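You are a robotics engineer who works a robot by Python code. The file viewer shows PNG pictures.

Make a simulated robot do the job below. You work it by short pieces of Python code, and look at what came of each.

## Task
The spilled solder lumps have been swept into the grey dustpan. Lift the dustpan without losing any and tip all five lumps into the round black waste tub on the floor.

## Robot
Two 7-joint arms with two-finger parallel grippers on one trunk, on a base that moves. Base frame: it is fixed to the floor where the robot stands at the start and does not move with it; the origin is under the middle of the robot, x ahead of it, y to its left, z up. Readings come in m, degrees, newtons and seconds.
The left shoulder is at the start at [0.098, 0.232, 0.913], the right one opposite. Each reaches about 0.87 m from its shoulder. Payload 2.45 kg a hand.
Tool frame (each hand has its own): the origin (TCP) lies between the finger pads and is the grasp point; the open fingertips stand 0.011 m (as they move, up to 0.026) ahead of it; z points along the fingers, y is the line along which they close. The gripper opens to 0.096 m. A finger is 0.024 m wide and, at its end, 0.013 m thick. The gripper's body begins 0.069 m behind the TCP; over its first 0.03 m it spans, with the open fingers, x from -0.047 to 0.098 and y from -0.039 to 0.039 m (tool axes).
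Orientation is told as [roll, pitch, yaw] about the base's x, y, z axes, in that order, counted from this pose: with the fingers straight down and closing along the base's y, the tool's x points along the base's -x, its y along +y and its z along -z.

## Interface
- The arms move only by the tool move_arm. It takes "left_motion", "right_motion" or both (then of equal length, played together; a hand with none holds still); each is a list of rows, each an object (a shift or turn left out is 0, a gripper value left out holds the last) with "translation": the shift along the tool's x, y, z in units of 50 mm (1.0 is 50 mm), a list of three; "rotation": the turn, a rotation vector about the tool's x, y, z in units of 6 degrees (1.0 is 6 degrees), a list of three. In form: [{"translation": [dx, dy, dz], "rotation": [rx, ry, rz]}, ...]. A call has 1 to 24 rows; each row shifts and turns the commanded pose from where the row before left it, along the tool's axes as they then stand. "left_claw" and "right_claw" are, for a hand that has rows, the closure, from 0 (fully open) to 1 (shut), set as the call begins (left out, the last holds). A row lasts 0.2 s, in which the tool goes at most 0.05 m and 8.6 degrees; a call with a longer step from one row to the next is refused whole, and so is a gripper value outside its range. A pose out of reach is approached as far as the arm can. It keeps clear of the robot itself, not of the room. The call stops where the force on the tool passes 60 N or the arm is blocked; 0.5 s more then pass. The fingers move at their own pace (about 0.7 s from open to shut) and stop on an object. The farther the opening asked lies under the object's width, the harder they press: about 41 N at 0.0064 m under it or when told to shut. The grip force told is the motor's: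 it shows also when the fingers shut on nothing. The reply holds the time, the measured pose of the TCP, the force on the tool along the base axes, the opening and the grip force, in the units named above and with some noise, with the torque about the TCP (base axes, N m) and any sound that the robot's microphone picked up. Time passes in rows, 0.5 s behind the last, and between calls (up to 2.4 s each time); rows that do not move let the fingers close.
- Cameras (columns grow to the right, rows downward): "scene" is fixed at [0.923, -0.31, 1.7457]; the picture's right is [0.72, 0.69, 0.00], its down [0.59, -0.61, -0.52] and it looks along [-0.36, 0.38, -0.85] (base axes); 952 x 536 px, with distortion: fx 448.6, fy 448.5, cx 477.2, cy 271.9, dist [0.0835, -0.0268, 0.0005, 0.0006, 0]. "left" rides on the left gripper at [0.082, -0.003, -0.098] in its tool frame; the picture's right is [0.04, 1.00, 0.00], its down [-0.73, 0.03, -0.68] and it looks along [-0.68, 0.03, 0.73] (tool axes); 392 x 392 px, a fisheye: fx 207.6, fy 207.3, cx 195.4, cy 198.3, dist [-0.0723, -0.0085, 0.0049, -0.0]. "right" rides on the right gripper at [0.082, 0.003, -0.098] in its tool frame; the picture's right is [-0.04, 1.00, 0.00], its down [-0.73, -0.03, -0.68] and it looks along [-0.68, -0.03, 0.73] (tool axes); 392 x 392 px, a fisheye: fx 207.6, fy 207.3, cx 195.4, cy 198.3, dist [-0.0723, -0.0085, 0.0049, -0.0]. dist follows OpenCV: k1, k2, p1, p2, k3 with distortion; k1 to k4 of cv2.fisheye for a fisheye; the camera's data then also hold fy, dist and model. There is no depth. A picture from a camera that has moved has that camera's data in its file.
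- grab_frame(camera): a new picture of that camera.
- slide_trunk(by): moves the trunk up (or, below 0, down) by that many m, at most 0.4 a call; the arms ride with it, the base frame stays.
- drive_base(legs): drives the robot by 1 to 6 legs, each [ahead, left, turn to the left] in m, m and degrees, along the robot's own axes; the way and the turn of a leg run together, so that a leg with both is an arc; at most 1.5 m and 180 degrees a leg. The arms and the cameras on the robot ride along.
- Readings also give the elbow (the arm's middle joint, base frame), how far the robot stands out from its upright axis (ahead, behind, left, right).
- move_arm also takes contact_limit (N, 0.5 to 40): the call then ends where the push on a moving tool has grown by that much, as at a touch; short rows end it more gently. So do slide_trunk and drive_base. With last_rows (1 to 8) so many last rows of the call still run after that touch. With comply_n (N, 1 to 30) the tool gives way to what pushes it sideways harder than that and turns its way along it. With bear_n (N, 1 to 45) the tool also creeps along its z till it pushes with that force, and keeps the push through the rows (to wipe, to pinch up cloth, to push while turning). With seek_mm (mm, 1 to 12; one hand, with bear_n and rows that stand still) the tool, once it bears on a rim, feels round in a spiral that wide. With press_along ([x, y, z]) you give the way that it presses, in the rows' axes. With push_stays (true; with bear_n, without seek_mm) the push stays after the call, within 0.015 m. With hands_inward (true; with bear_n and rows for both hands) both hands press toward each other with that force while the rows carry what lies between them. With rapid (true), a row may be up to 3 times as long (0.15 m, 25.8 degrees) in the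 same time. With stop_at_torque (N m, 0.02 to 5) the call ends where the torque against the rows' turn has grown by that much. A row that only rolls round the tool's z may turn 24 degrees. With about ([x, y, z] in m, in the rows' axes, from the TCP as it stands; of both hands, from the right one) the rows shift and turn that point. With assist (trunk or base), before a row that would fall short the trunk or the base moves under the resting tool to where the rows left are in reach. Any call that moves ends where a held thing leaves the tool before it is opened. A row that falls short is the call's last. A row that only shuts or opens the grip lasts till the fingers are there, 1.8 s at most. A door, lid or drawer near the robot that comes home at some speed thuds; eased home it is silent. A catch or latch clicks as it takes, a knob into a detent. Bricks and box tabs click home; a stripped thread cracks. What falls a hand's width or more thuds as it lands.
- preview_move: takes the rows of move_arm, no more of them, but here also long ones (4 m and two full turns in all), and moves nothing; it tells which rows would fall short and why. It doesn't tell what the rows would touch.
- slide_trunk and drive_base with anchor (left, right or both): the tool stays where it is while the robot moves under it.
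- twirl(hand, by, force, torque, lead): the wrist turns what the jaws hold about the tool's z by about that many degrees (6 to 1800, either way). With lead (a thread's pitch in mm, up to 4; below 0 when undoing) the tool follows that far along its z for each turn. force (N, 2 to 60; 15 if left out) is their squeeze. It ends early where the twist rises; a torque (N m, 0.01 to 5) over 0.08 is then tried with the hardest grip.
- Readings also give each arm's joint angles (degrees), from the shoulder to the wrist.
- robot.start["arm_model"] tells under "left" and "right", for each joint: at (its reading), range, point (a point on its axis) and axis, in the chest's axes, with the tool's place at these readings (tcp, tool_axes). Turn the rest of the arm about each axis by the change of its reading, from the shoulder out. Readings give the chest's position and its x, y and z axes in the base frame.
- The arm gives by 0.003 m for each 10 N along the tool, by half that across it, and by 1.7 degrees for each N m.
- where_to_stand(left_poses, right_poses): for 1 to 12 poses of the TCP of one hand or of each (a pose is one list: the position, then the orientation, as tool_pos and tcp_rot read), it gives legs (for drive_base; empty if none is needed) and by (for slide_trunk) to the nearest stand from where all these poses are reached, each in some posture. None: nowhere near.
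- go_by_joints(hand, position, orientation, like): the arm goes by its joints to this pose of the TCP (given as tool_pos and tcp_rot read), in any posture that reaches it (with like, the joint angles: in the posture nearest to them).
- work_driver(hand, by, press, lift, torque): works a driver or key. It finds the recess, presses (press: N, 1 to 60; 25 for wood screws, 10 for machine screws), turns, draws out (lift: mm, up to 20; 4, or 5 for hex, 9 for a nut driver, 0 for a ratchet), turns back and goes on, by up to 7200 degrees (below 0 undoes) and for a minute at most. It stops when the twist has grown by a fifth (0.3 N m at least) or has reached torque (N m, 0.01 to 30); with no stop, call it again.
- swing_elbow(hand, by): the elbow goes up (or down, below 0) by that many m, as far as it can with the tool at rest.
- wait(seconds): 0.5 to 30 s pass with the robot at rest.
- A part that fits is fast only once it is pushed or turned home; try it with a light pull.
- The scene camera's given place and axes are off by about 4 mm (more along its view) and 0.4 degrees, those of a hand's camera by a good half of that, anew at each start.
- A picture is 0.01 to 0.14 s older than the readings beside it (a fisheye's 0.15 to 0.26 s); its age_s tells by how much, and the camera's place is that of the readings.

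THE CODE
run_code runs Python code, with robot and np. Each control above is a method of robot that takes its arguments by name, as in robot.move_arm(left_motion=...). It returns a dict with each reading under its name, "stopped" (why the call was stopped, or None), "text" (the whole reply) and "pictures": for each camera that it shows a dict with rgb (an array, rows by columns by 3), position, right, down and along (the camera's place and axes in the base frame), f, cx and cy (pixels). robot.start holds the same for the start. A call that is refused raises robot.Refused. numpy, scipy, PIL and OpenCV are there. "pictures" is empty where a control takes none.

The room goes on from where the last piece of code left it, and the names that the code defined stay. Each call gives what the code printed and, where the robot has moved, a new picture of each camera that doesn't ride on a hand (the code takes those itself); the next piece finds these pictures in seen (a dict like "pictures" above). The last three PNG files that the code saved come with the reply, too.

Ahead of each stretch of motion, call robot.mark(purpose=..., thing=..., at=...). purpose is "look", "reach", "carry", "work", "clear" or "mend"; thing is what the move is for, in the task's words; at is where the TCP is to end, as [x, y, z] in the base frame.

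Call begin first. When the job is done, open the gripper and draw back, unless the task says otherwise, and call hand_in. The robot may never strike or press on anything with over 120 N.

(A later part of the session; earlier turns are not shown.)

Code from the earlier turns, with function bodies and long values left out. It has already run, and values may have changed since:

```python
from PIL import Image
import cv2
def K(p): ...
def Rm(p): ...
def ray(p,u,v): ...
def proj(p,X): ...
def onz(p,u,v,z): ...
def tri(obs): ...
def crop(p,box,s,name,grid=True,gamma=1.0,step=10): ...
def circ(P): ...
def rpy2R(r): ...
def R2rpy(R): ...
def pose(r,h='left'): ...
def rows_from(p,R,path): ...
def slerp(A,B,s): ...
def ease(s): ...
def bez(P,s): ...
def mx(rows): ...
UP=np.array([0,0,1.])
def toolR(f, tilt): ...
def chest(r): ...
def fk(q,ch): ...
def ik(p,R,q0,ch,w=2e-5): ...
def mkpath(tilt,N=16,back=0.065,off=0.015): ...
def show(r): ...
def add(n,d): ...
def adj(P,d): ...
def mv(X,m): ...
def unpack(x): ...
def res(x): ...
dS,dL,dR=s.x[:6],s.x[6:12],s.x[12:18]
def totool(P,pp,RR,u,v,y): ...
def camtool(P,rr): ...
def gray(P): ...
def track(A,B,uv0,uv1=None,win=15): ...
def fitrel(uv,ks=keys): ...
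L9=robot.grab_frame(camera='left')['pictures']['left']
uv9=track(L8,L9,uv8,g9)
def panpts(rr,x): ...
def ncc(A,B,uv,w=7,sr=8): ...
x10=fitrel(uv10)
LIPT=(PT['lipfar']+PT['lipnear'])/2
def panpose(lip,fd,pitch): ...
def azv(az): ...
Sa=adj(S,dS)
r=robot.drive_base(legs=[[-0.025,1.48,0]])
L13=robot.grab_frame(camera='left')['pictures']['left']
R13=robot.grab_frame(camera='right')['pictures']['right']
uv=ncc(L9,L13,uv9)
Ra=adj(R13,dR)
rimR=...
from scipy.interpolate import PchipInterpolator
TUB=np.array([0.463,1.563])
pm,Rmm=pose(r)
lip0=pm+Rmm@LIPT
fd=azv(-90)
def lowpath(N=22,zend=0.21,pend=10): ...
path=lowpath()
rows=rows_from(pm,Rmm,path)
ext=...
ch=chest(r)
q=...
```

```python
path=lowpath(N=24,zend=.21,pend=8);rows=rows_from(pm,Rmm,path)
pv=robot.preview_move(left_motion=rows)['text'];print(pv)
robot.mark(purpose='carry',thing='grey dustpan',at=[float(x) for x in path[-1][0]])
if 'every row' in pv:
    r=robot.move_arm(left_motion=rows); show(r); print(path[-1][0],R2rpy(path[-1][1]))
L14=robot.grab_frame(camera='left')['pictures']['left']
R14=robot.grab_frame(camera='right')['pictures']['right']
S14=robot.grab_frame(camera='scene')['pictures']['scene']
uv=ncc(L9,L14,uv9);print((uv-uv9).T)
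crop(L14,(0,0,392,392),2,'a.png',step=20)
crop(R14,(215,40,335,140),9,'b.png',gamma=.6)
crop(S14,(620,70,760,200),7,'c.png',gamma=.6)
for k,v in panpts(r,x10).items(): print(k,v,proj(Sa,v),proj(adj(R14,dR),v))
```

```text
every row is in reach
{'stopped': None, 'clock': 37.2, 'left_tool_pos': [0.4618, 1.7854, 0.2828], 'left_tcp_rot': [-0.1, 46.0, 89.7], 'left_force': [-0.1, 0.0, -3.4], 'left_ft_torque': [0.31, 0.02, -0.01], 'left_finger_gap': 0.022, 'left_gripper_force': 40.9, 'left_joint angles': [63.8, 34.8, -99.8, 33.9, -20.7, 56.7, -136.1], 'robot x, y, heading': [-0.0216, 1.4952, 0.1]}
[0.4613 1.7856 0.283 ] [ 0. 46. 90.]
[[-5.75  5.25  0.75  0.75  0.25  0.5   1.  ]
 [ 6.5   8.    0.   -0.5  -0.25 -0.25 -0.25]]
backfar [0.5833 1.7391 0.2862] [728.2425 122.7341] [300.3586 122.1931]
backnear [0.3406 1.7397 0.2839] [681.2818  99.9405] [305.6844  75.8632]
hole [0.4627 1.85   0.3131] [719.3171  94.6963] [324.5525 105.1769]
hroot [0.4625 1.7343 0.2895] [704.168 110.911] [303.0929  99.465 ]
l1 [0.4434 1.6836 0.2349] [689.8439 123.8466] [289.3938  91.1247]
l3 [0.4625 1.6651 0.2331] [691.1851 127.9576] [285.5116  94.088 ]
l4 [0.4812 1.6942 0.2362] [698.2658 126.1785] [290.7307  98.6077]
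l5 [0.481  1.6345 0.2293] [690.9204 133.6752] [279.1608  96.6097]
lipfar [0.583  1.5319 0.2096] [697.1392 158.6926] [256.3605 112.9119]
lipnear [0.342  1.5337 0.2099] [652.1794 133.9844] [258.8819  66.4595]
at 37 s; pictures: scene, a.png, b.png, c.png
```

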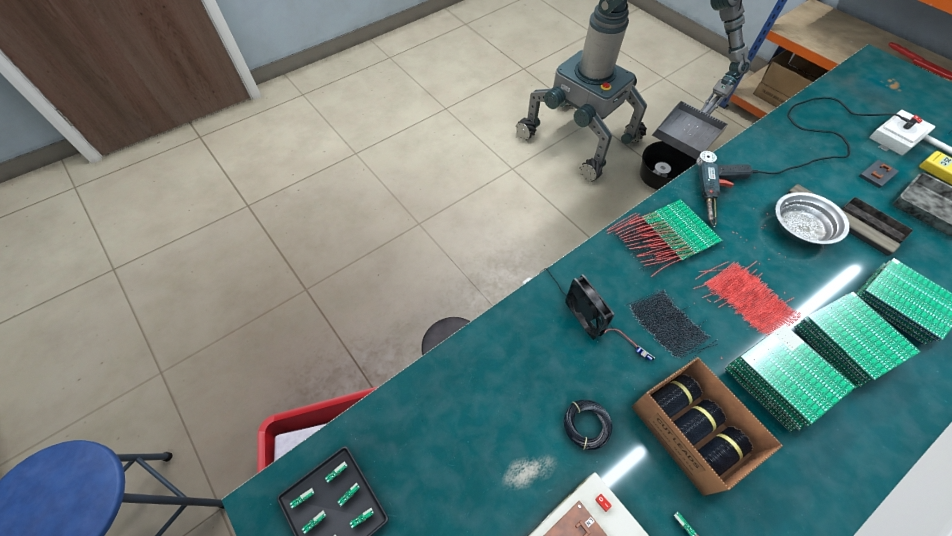

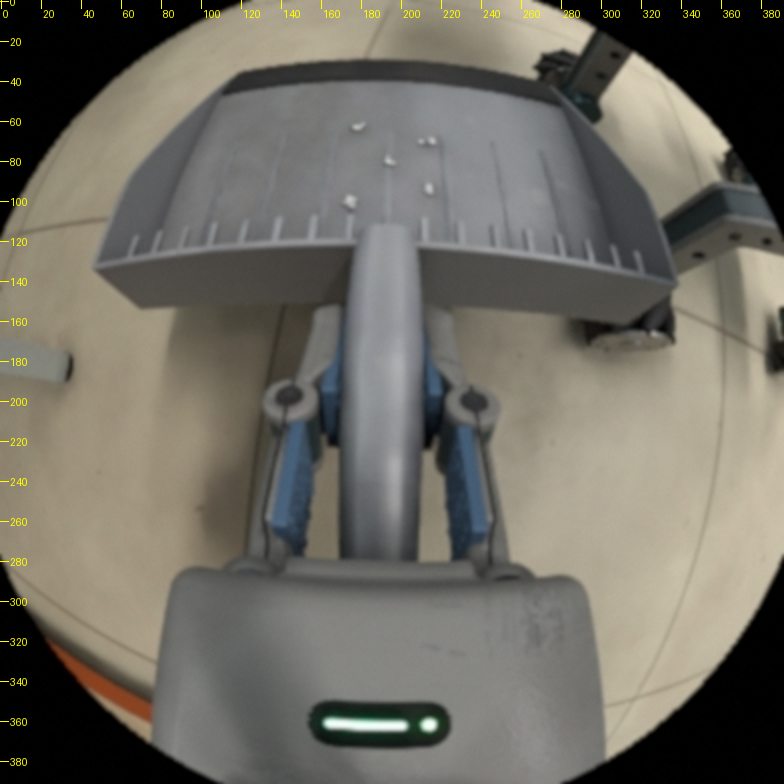

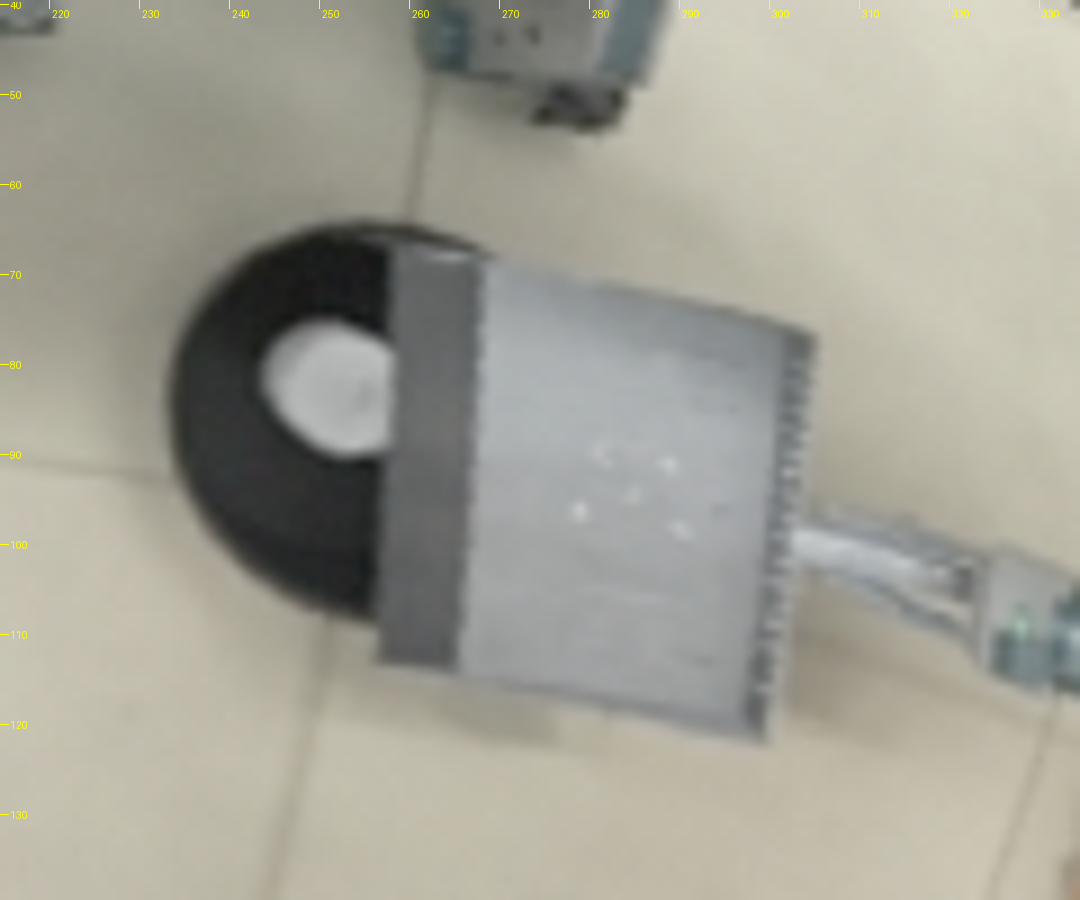

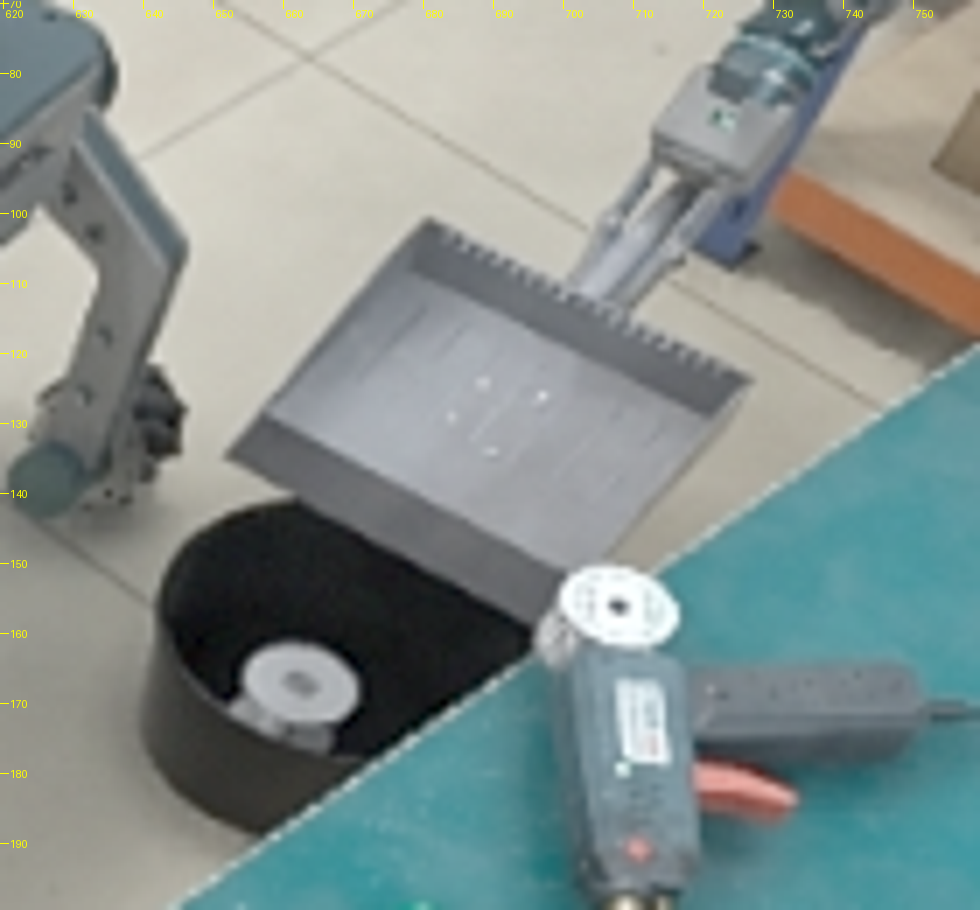

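```python
pm,Rmm=pose(r);lip0=pm+Rmm@LIPT
LIP=np.array([*(TUB+fd[:2]*.04),0.127])
N=24;path=[]
pitf=PchipInterpolator([0,1,9,22,24],[8,8.8,21,40.3,42])
for i in range(1,N+1):
    s=ease(min(i/10,1));path.append(panpose(lip0+(LIP-lip0)*s,fd,float(pitf(i))))
rows=rows_from(pm,Rmm,path);print(mx(rows))
pv=robot.preview_move(left_motion=rows)['text'];print(pv)
robot.mark(purpose='work',thing='solder lumps into the round black waste tub',at=[float(x) for x in path[-1][0]])
def look():
    global Ln,Rn,Sn
    Ln=robot.grab_frame(camera='left')['pictures']['left']
    Rn=robot.grab_frame(camera='right')['pictures']['right']
    Sn=robot.grab_frame(camera='scene')['pictures']['scene']
    crop(Ln,(0,0,392,392),3,'a.png',step=20,gamma=.8)
    crop(Rn,(215,40,335,140),9,'b.png',gamma=.6)
    crop(Sn,(620,70,760,200),7,'c.png',gamma=.6)
if 'every row' in pv:
    r=robot.move_arm(left_motion=rows); print(r['text']); print(path[-1][0],R2rpy(path[-1][1]))
look()
```

```text
(np.float64(0.007525906466278658), np.float64(1.705908586164997))
every row is in reach
clock: 42.7
left_tool_pos: [0.4643, 1.693, 0.3284]
left_tcp_rot: [0.2, 12.3, 90.0]
left_force: [-0.6, -0.1, -2.5]
left_ft_torque: [0.18, 0.03, -0.01]
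left_finger_gap: 0.022
left_gripper_force: 40.7
left_joint angles: [100.4, 25.0, -147.9, 82.5, -84.9, 15.6, -33.7]
left_elbow: [0.3825, 1.8552, 0.8193]
right_tool_pos: [0.3576, 1.2482, 1.0308]
right_tcp_rot: [0.1, 0.2, -0.3]
right_force: [-0.4, -0.8, -0.4]
right_ft_torque: [0.03, 0.03, -0.01]
right_finger_gap: 0.096
right_gripper_force: 0.1
right_joint angles: [162.0, 54.0, -89.3, 110.2, -45.5, 115.4, -113.0]
right_elbow: [0.2215, 1.0033, 1.0837]
left joints allow a turn about the tool's z of: [130.0, -210.0]
trunk travel left (down, up): [-0.087, 0.48]
robot x, y, heading: [-0.0216, 1.4952, 0.1]
stands out: [0.538, 0.276, 0.441, 0.56]
chest position: [0.0645, 1.4955, 0.9173]
chest axes: [[0.9215, -0.003, -0.3884], [0.0035, 1.0, 0.0005], [0.3884, -0.0018, 0.9215]]
[0.4613 1.6915 0.3288] [ 0. 12. 90.]
at 43 s; pictures: scene, a.png, b.png, c.png
```

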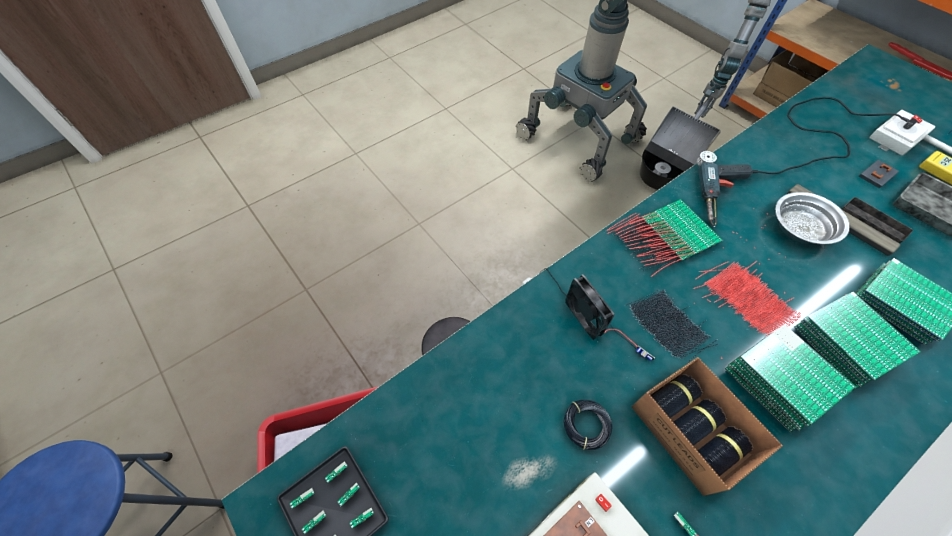

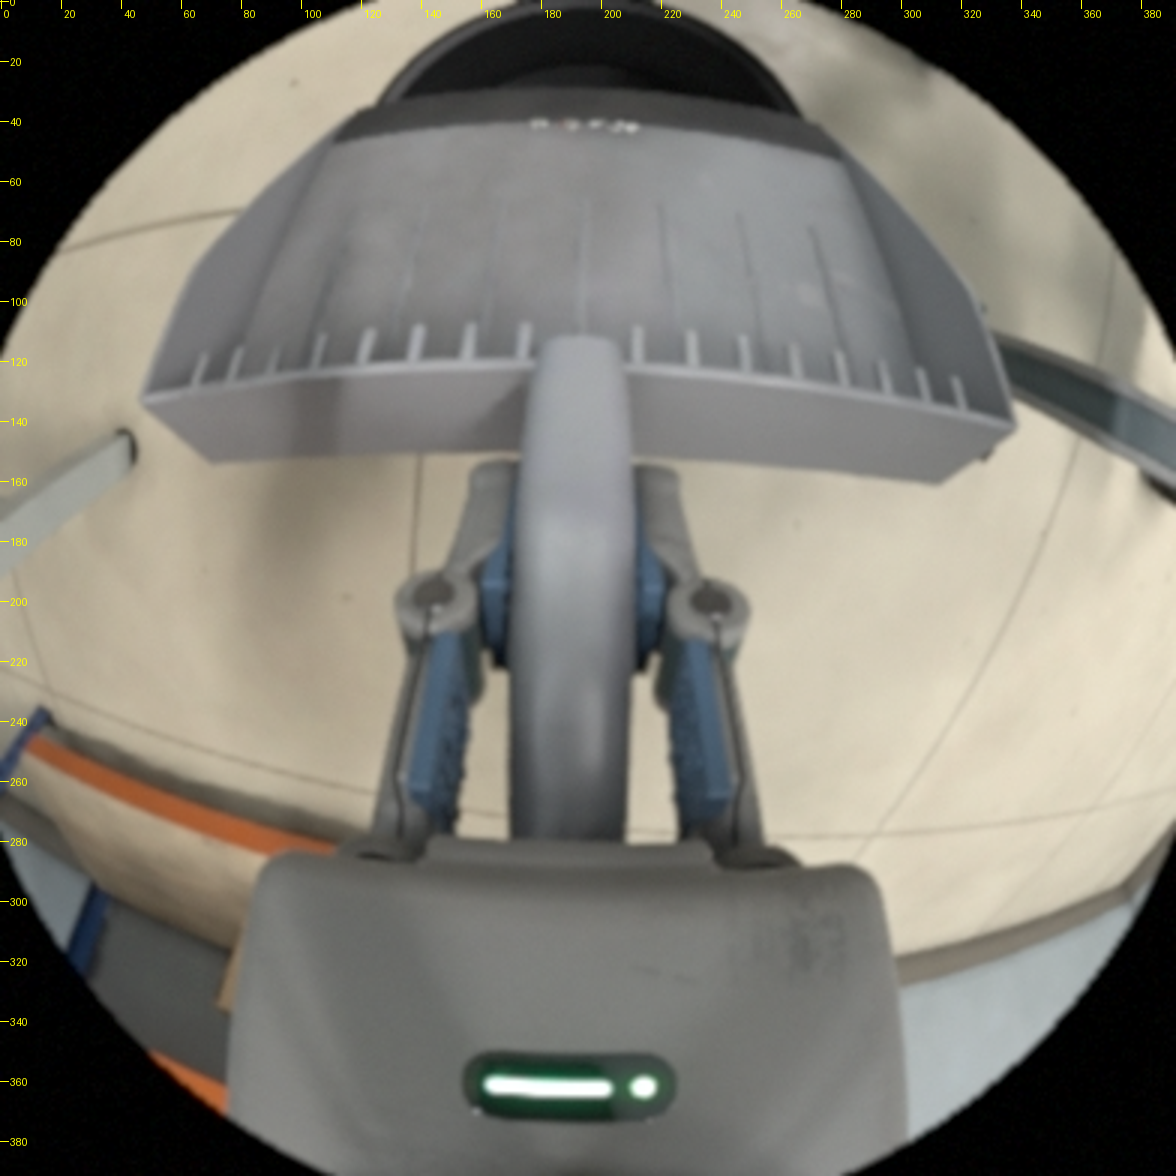

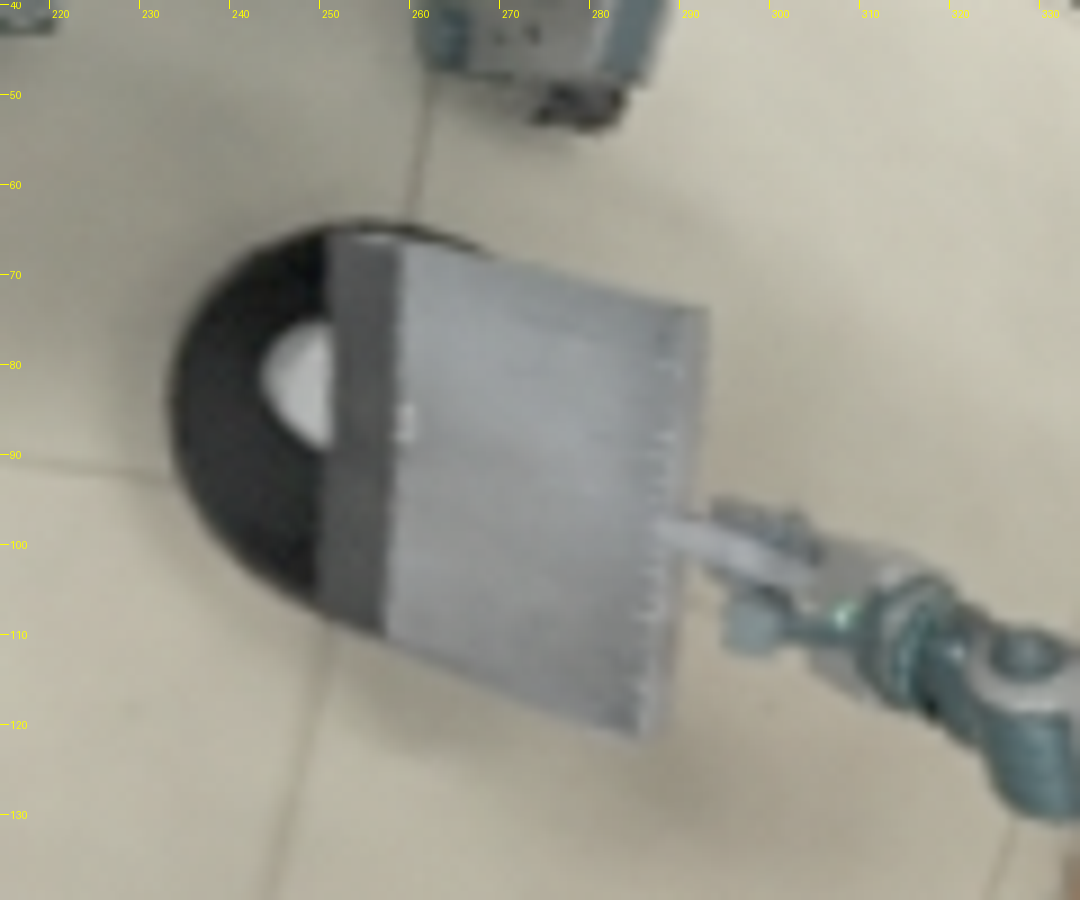

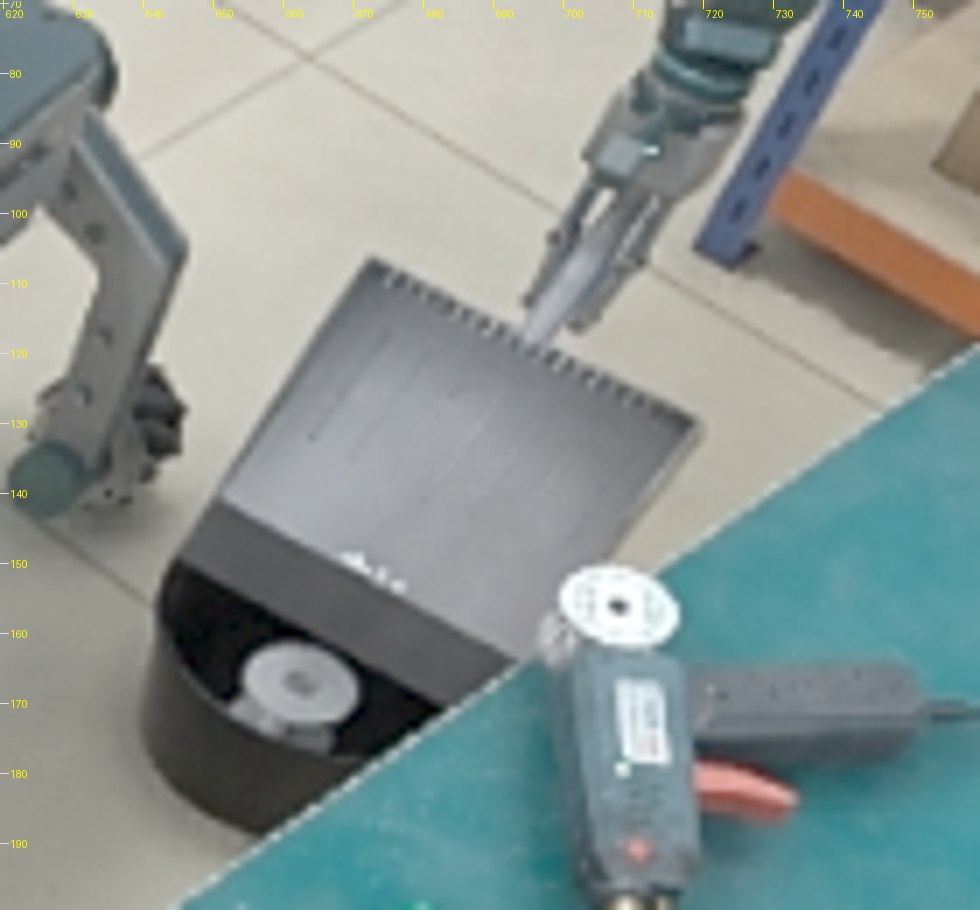

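```python
pm,Rmm=pose(r);lip0=pm+Rmm@LIPT;print(lip0)
LIP=np.array([*(TUB+fd[:2]*.05),0.127])
N=16;path=[panpose(lip0+(LIP-lip0)*ease(i/N),fd,42+30*ease(i/N)) for i in range(1,N+1)]
rows=rows_from(pm,Rmm,path);print(mx(rows))
pv=robot.preview_move(left_motion=rows)['text'];print(pv)
robot.mark(purpose='work',thing='solder lumps into the round black waste tub',at=[float(x) for x in path[-1][0]])
if 'every row' in pv:
    r=robot.move_arm(left_motion=rows); print(r['text']); print(path[-1][0],R2rpy(path[-1][1]))
look()
```

```text
[0.4652 1.5234 0.1275]
(np.float64(0.01371767752857407), np.float64(2.7978515625000004))
every row is in reach
clock: 47.1
left_tool_pos: [0.4599, 1.5591, 0.3847]
left_tcp_rot: [-0.2, -18.3, 90.2]
left_force: [0.0, -0.1, -2.5]
left_ft_torque: [0.03, 0.0, 0.02]
left_finger_gap: 0.022
left_gripper_force: 40.8
left_joint angles: [95.1, 4.6, -126.7, 78.0, -105.2, 68.4, -4.5]
left_elbow: [0.4018, 1.7277, 0.7935]
right_tool_pos: [0.3573, 1.2478, 1.0308]
right_tcp_rot: [0.1, 0.2, -0.3]
right_force: [0.3, -0.1, 0.0]
right_ft_torque: [0.01, 0.0, -0.02]
right_finger_gap: 0.096
right_gripper_force: 0.1
right_joint angles: [162.0, 53.8, -89.3, 110.2, -45.5, 115.3, -112.9]
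right_elbow: [0.2215, 1.0033, 1.0837]
left joints allow a turn about the tool's z of: [160.0, -210.0]
trunk travel left (down, up): [-0.087, 0.48]
robot x, y, heading: [-0.0216, 1.4952, 0.1]
stands out: [0.526, 0.276, 0.31, 0.561]
chest position: [0.0636, 1.4922, 0.9185]
chest axes: [[0.9218, -0.0026, -0.3877], [0.0035, 1.0, 0.0017], [0.3876, -0.003, 0.9218]]
heard: thud, thud, thud, thud
[0.4613 1.5581 0.386 ] [  0. -18.  90.]
at 47 s; pictures: scene, a.png, b.png, c.png
```

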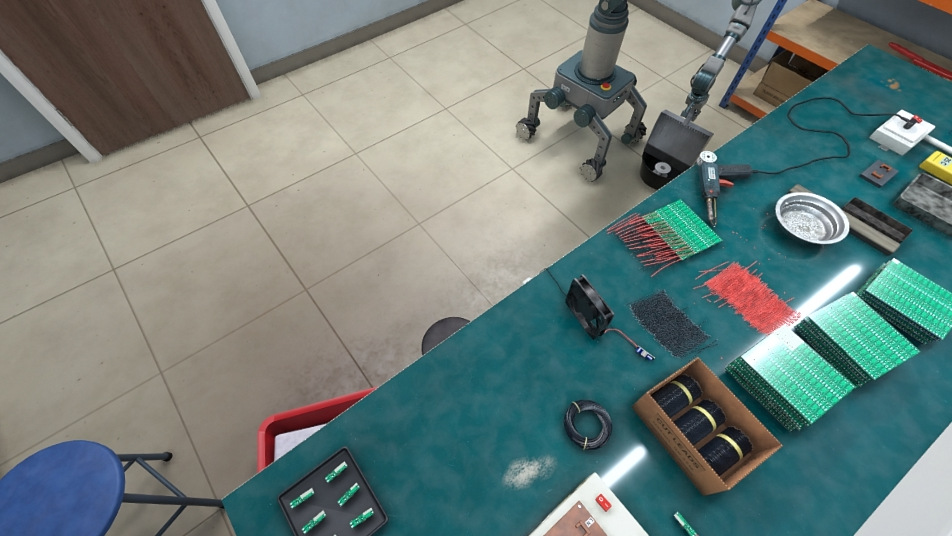

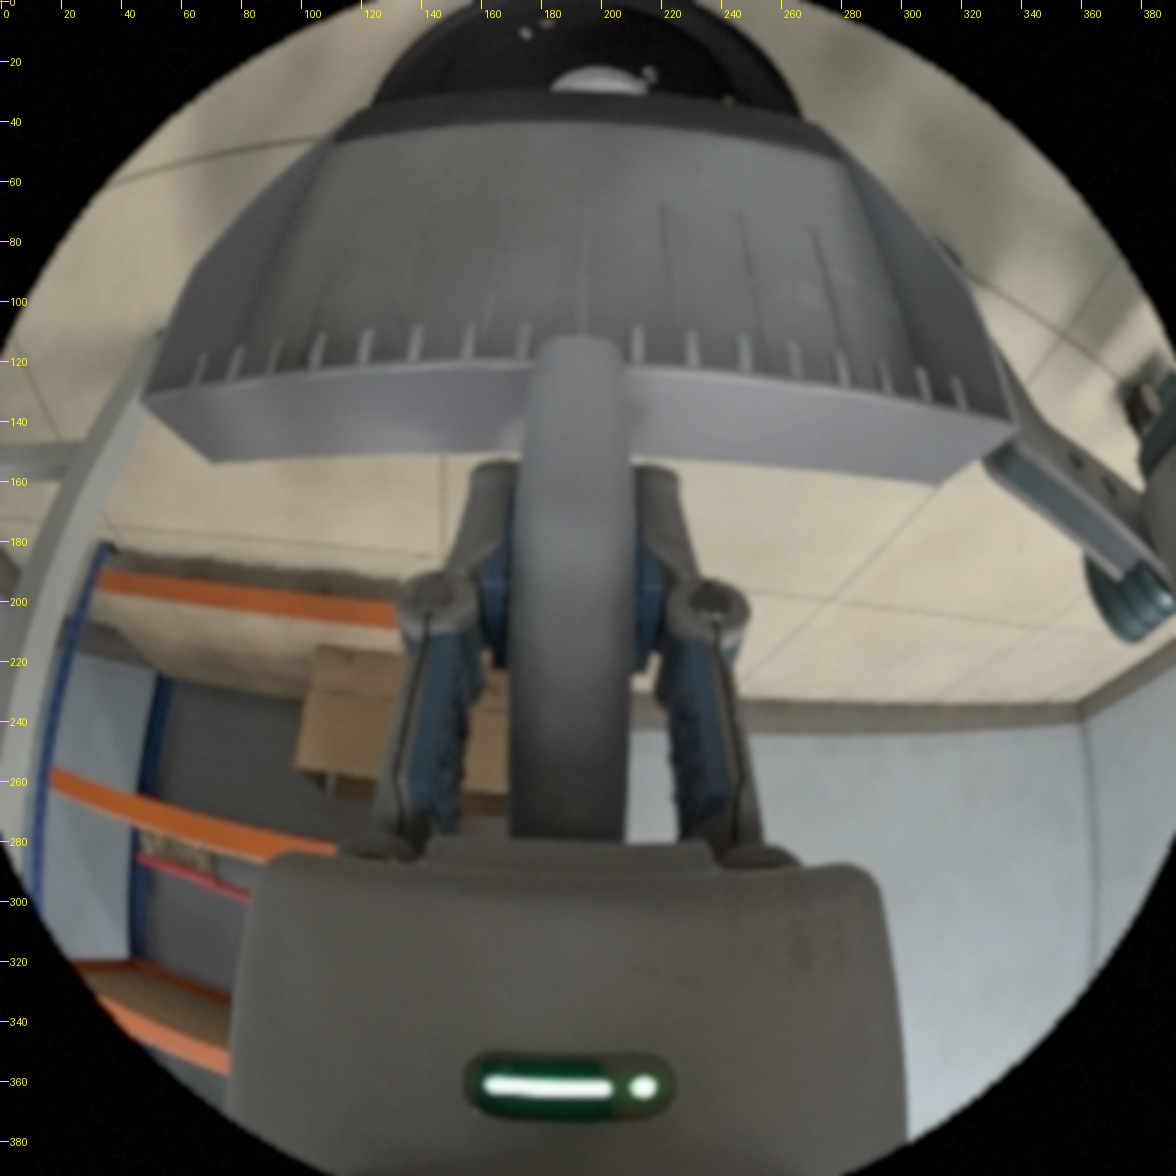

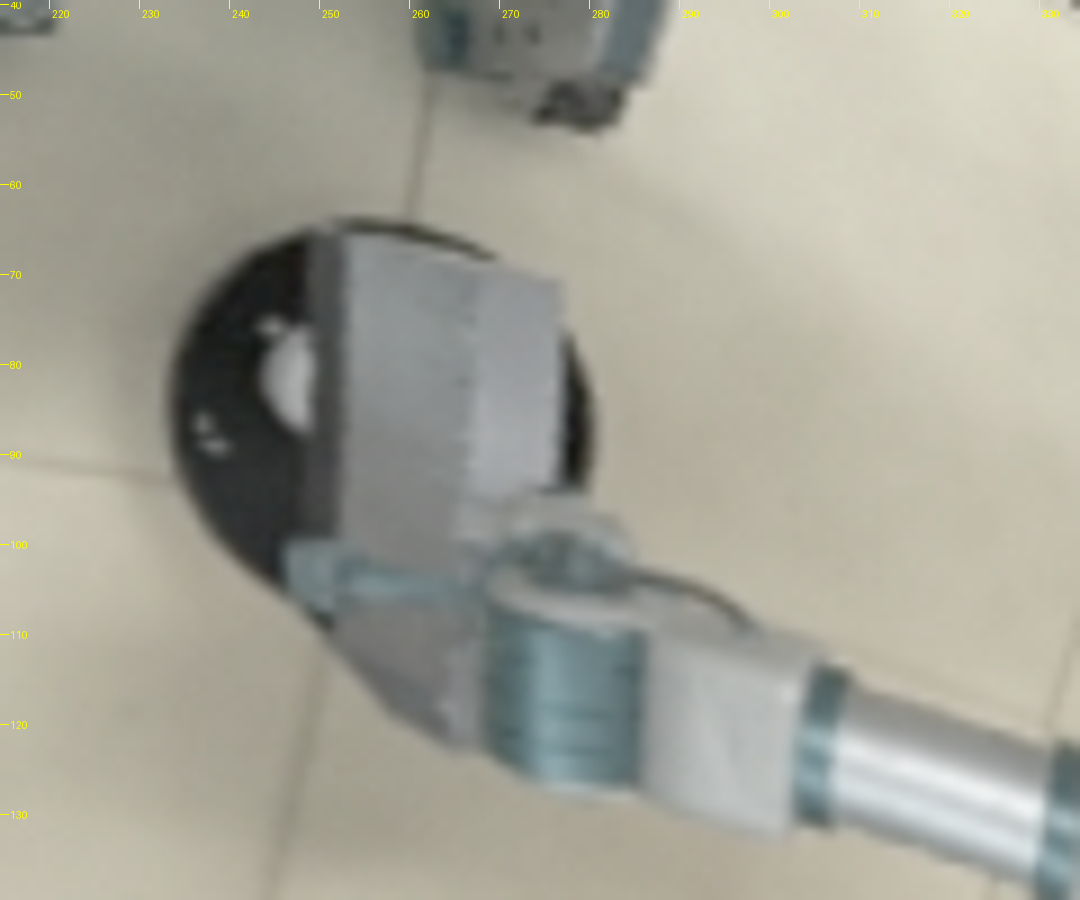

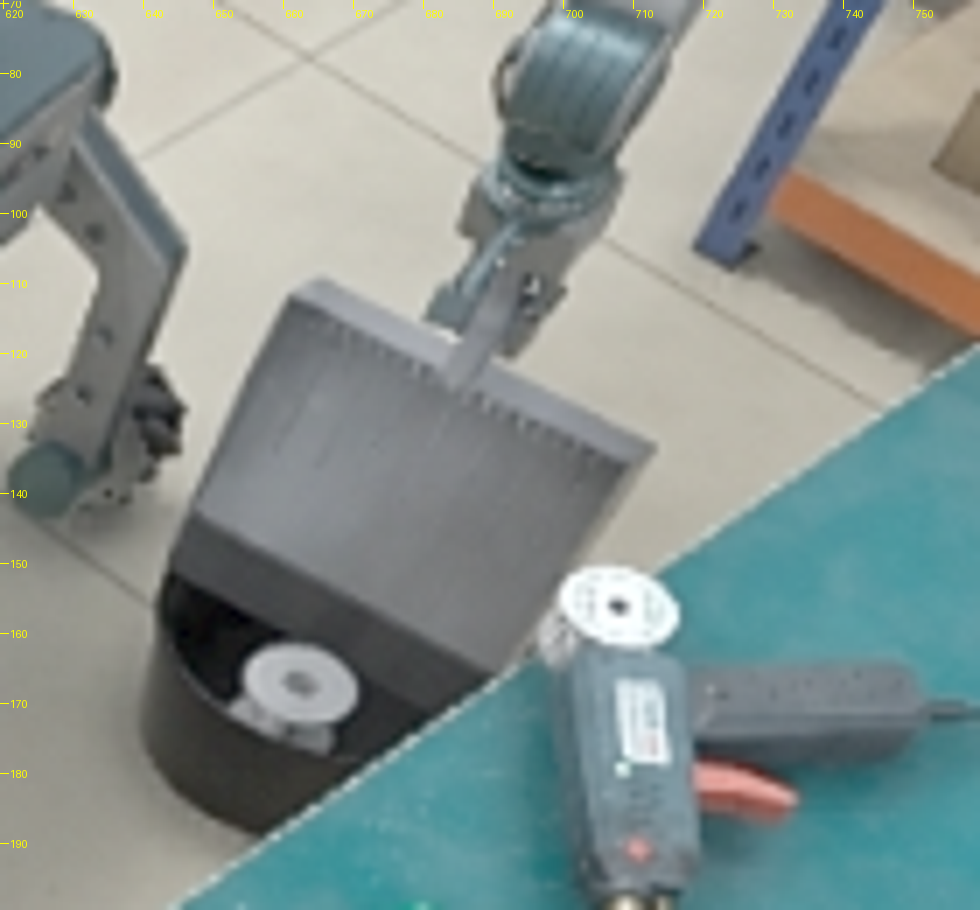

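```python
def avg(c,n=5):
    Ps=[robot.grab_frame(camera=c)['pictures'][c] for i in range(n)]
    P=dict(Ps[-1]);P['rgb']=np.mean([p['rgb'] for p in Ps],0).round().astype('u1');return P
La,Sb,Rb=avg('left'),avg('scene'),avg('right')
crop(La,(120,0,270,55),8,'a.png',gamma=.55)
i1=crop(S14,(640,152,684,190),14,'t.png',gamma=.8,step=5);i2=crop(Sb,(640,152,684,190),14,'t.png',gamma=.8,step=5)
import os;os.remove('t.png')
Image.fromarray(np.hstack([np.array(i1),np.array(i2)])).save('b.png')
crop(Rb,(225,55,290,118),15,'c.png',gamma=.6,step=5)
for u,v in [(174.7,10.7),(182,7),(215.5,24.5),(242,33)]: print(onz(adj(La,dL),u,v,.008))
print(onz(Sa,661,174,.01))
```

```text
[0.5078 1.4909 0.008 ]
[0.4937 1.4811 0.008 ]
[0.4252 1.5246 0.008 ]
[0.3688 1.5376 0.008 ]
[0.4626 1.5515 0.01  ]
at 47 s; pictures: a.png, b.png, c.png
```

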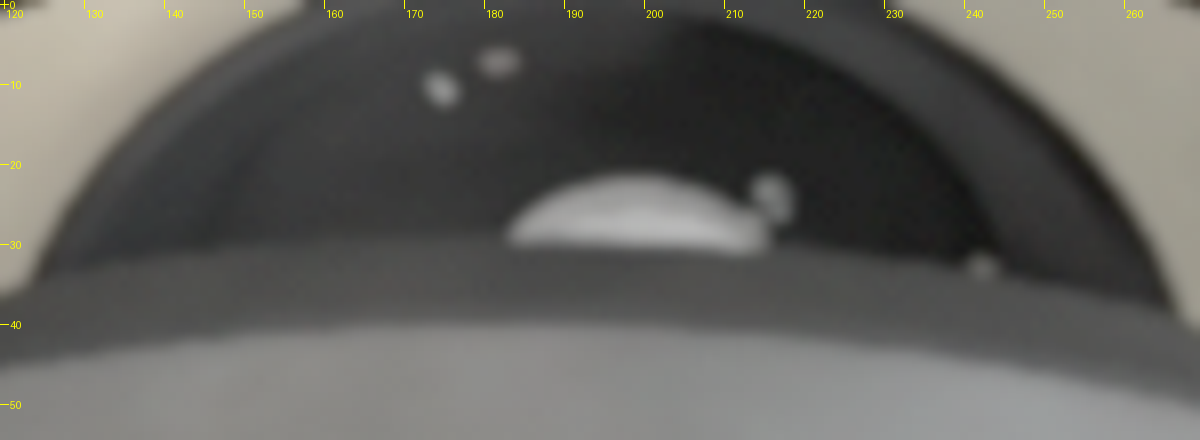

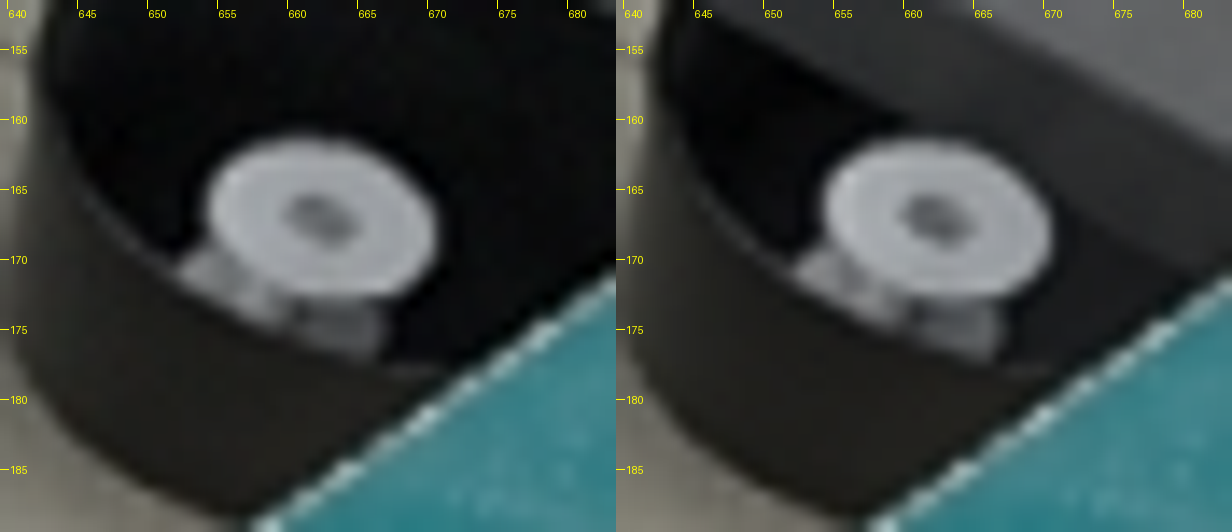

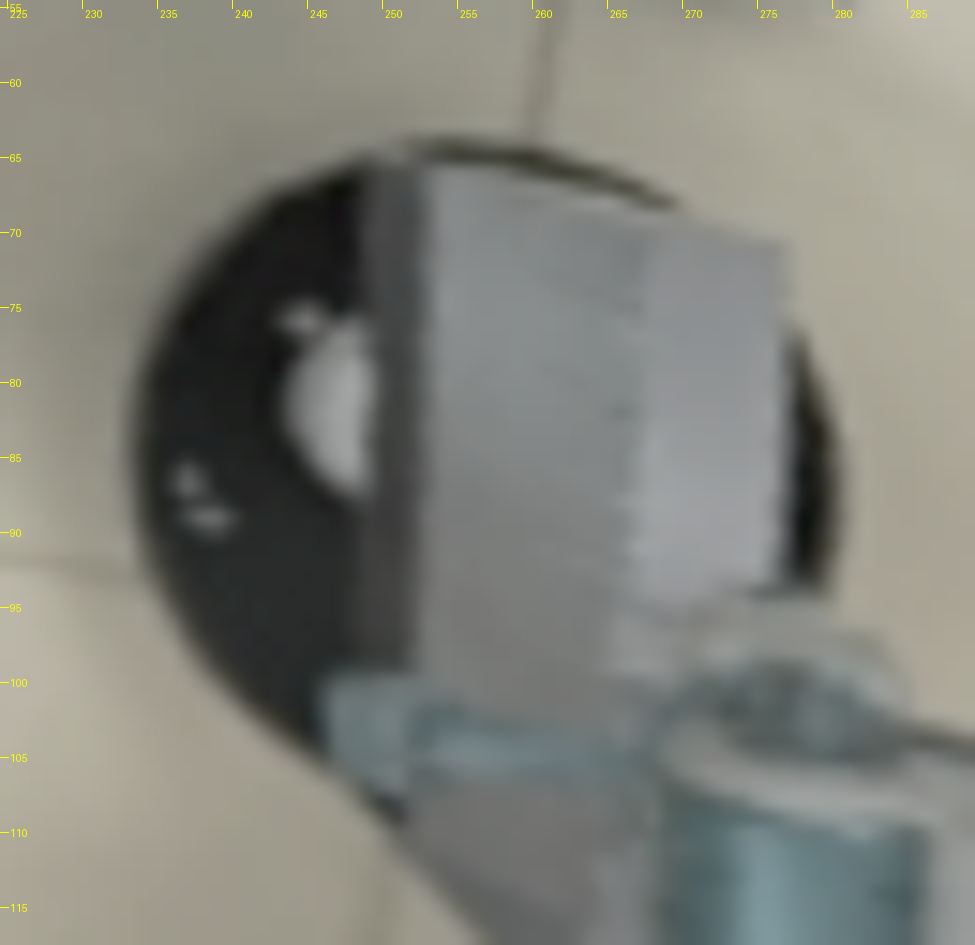

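```python
pm,Rmm=pose(r);lip0=pm+Rmm@LIPT
L1p=np.array([.463,1.585,.33])
N=10;path=[panpose(bez([lip0,lip0+UP*.06,L1p],ease(i/N)),fd,72-5*ease(i/N)) for i in range(1,N+1)]
rows=rows_from(pm,Rmm,path);print(mx(rows),path[-1][0])
pv=robot.preview_move(left_motion=rows)['text'];print(pv)
robot.mark(purpose='carry',thing='grey dustpan',at=[float(x) for x in path[-1][0]])
if 'every row' in pv:
    r=robot.move_arm(left_motion=rows); show(r); print(r.get('heard'))
Lc,Sc,Rc=avg('left'),avg('scene'),avg('right')
crop(Lc,(120,0,270,55),8,'a.png',gamma=.55)
crop(Sc,(625,125,715,200),11,'b.png',gamma=.6,step=5)
crop(Rc,(225,55,290,118),15,'c.png',gamma=.6,step=5)
```

```text
(np.float64(0.0360980035381941), np.float64(0.739999999999996)) [0.4613 1.6525 0.5841]
every row is in reach
{'stopped': None, 'clock': 49.5, 'left_tool_pos': [0.4601, 1.6502, 0.5847], 'left_tcp_rot': [0.1, -13.5, 89.8], 'left_force': [-0.1, 1.1, -2.4], 'left_ft_torque': [0.07, 0.01, 0.01], 'left_finger_gap': 0.022, 'left_gripper_force': 40.3, 'left_joint angles': [120.2, 30.3, -121.1, 112.7, -96.5, 75.8, -7.4], 'robot x, y, heading': [-0.0216, 1.4952, 0.1]}
None
at 49 s; pictures: scene, a.png, b.png, c.png
```

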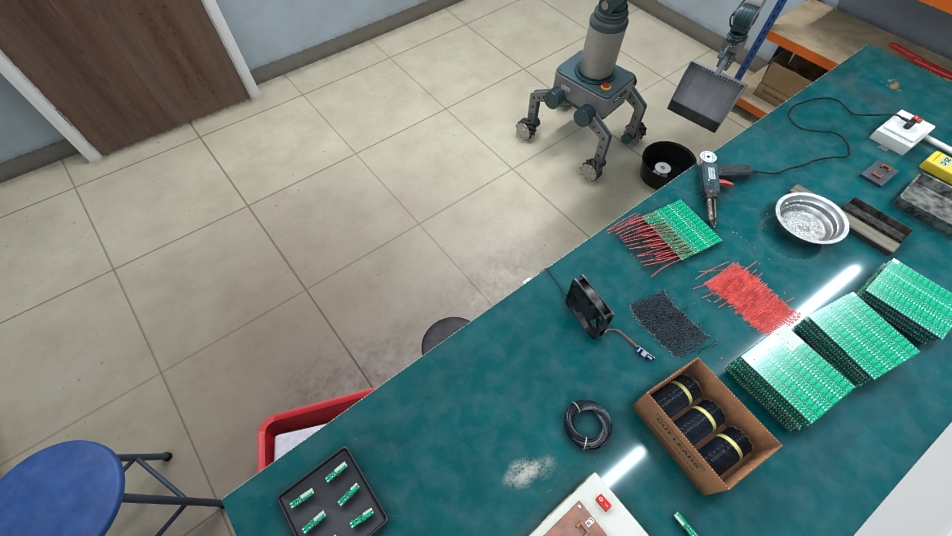

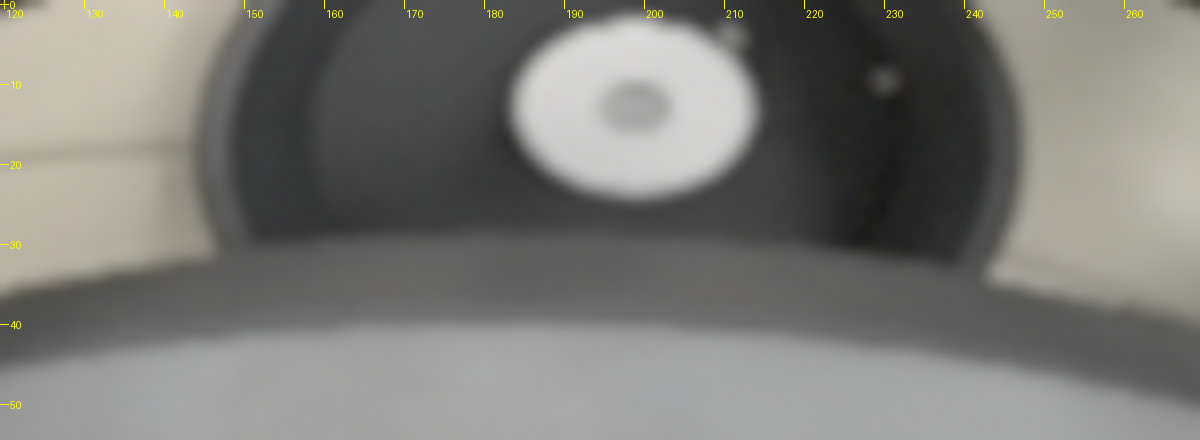

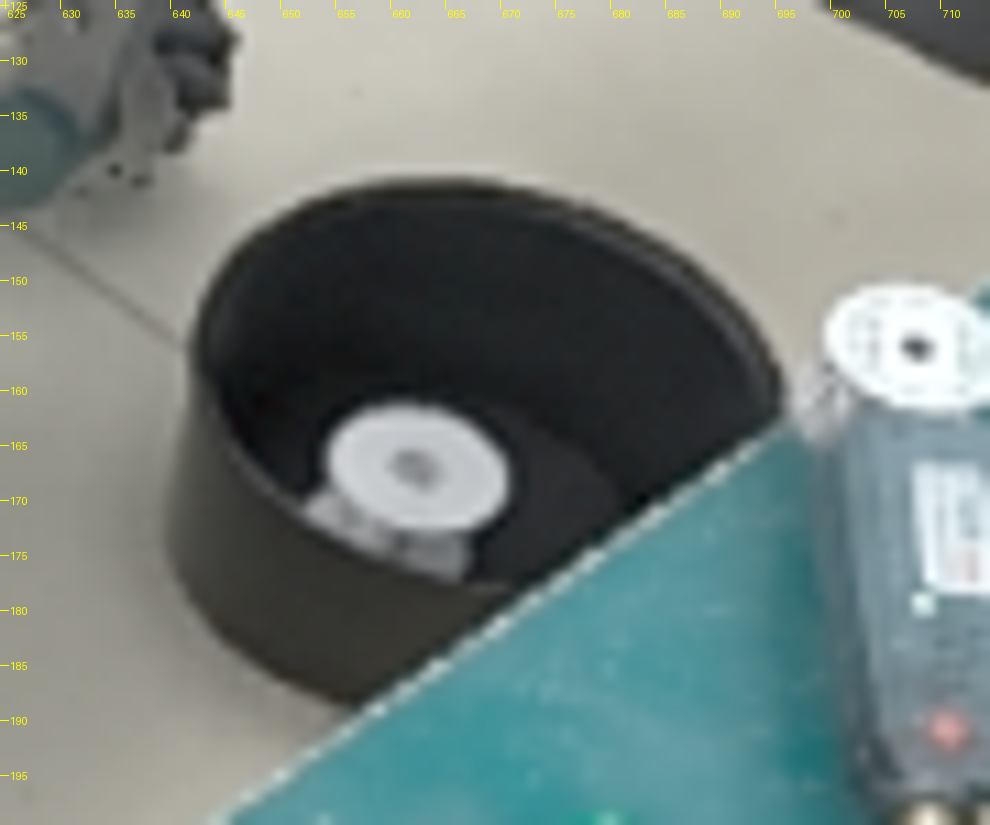

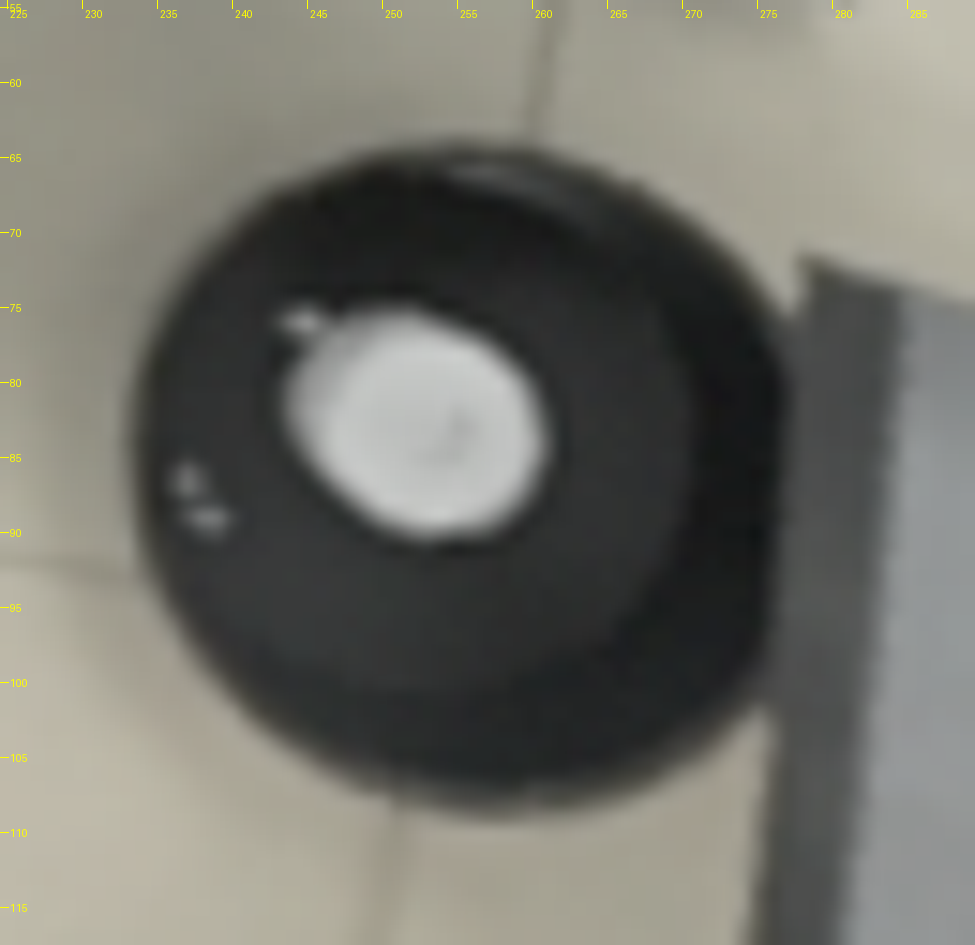

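```python
def projv(P,Xs):
    c=(Xs-P['position'])@Rm(P)
    if P['model']=='fisheye':
        rr=np.hypot(c[:,0],c[:,1]);th=np.arctan2(rr,c[:,2]);k=P['dist']
        rd=th*(1+k[0]*th**2+k[1]*th**4+k[2]*th**6+k[3]*th**8)
        return np.c_[P['cx']+P['f']*rd*c[:,0]/rr,P['cy']+P['fy']*rd*c[:,1]/rr]
    return cv2.projectPoints(c.reshape(-1,1,3),np.zeros(3),np.zeros(3),K(P),np.array(P['dist'],float))[0][:,0]
def ortho(P,half=.14,n=560,z=.008,gamma=.55,c=TUB,ring=True):
    g=np.linspace(-half,half,n);xx,yy=np.meshgrid(c[0]+g,c[1]-g)
    uv=projv(P,np.c_[xx.ravel(),yy.ravel(),np.full(n*n,z)]).reshape(n,n,2).astype('f4')
    im=cv2.remap(P['rgb'],uv[...,0],uv[...,1],cv2.INTER_CUBIC);im=(255*(im/255.)**gamma).astype('u1').copy()
    if ring: cv2.circle(im,(n//2,n//2),int(.105/half*n/2),(255,255,0),1)
    return im
Image.fromarray(np.vstack([np.hstack([ortho(adj(La,dL)),ortho(adj(Lc,dL))]),np.hstack([ortho(adj(Rc,dR)),ortho(adj(R13,dR))])])).save('a.png')
def hp(im): 
    g=cv2.cvtColor(im,cv2.COLOR_RGB2GRAY).astype('f4');return np.log(g+8)-cv2.GaussianBlur(np.log(g+8),(0,0),12)
def dshow(A,B,**k):
    a,b=ortho(A,gamma=1,ring=False,**k),ortho(B,gamma=1,ring=False,**k)
    d=np.clip(128+(hp(b)-hp(a))*900,0,255).astype('u1');return np.hstack([b,np.dstack([d]*3)])
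Image.fromarray(dshow(adj(R13,dR),adj(Rc,dR),half=.4,n=700)).save('b.png')
Image.fromarray(dshow(adj(S14,dS),adj(Sc,dS),half=.4,n=700)).save('c.png')
```

```text
at 49 s; pictures: a.png, b.png, c.png
```

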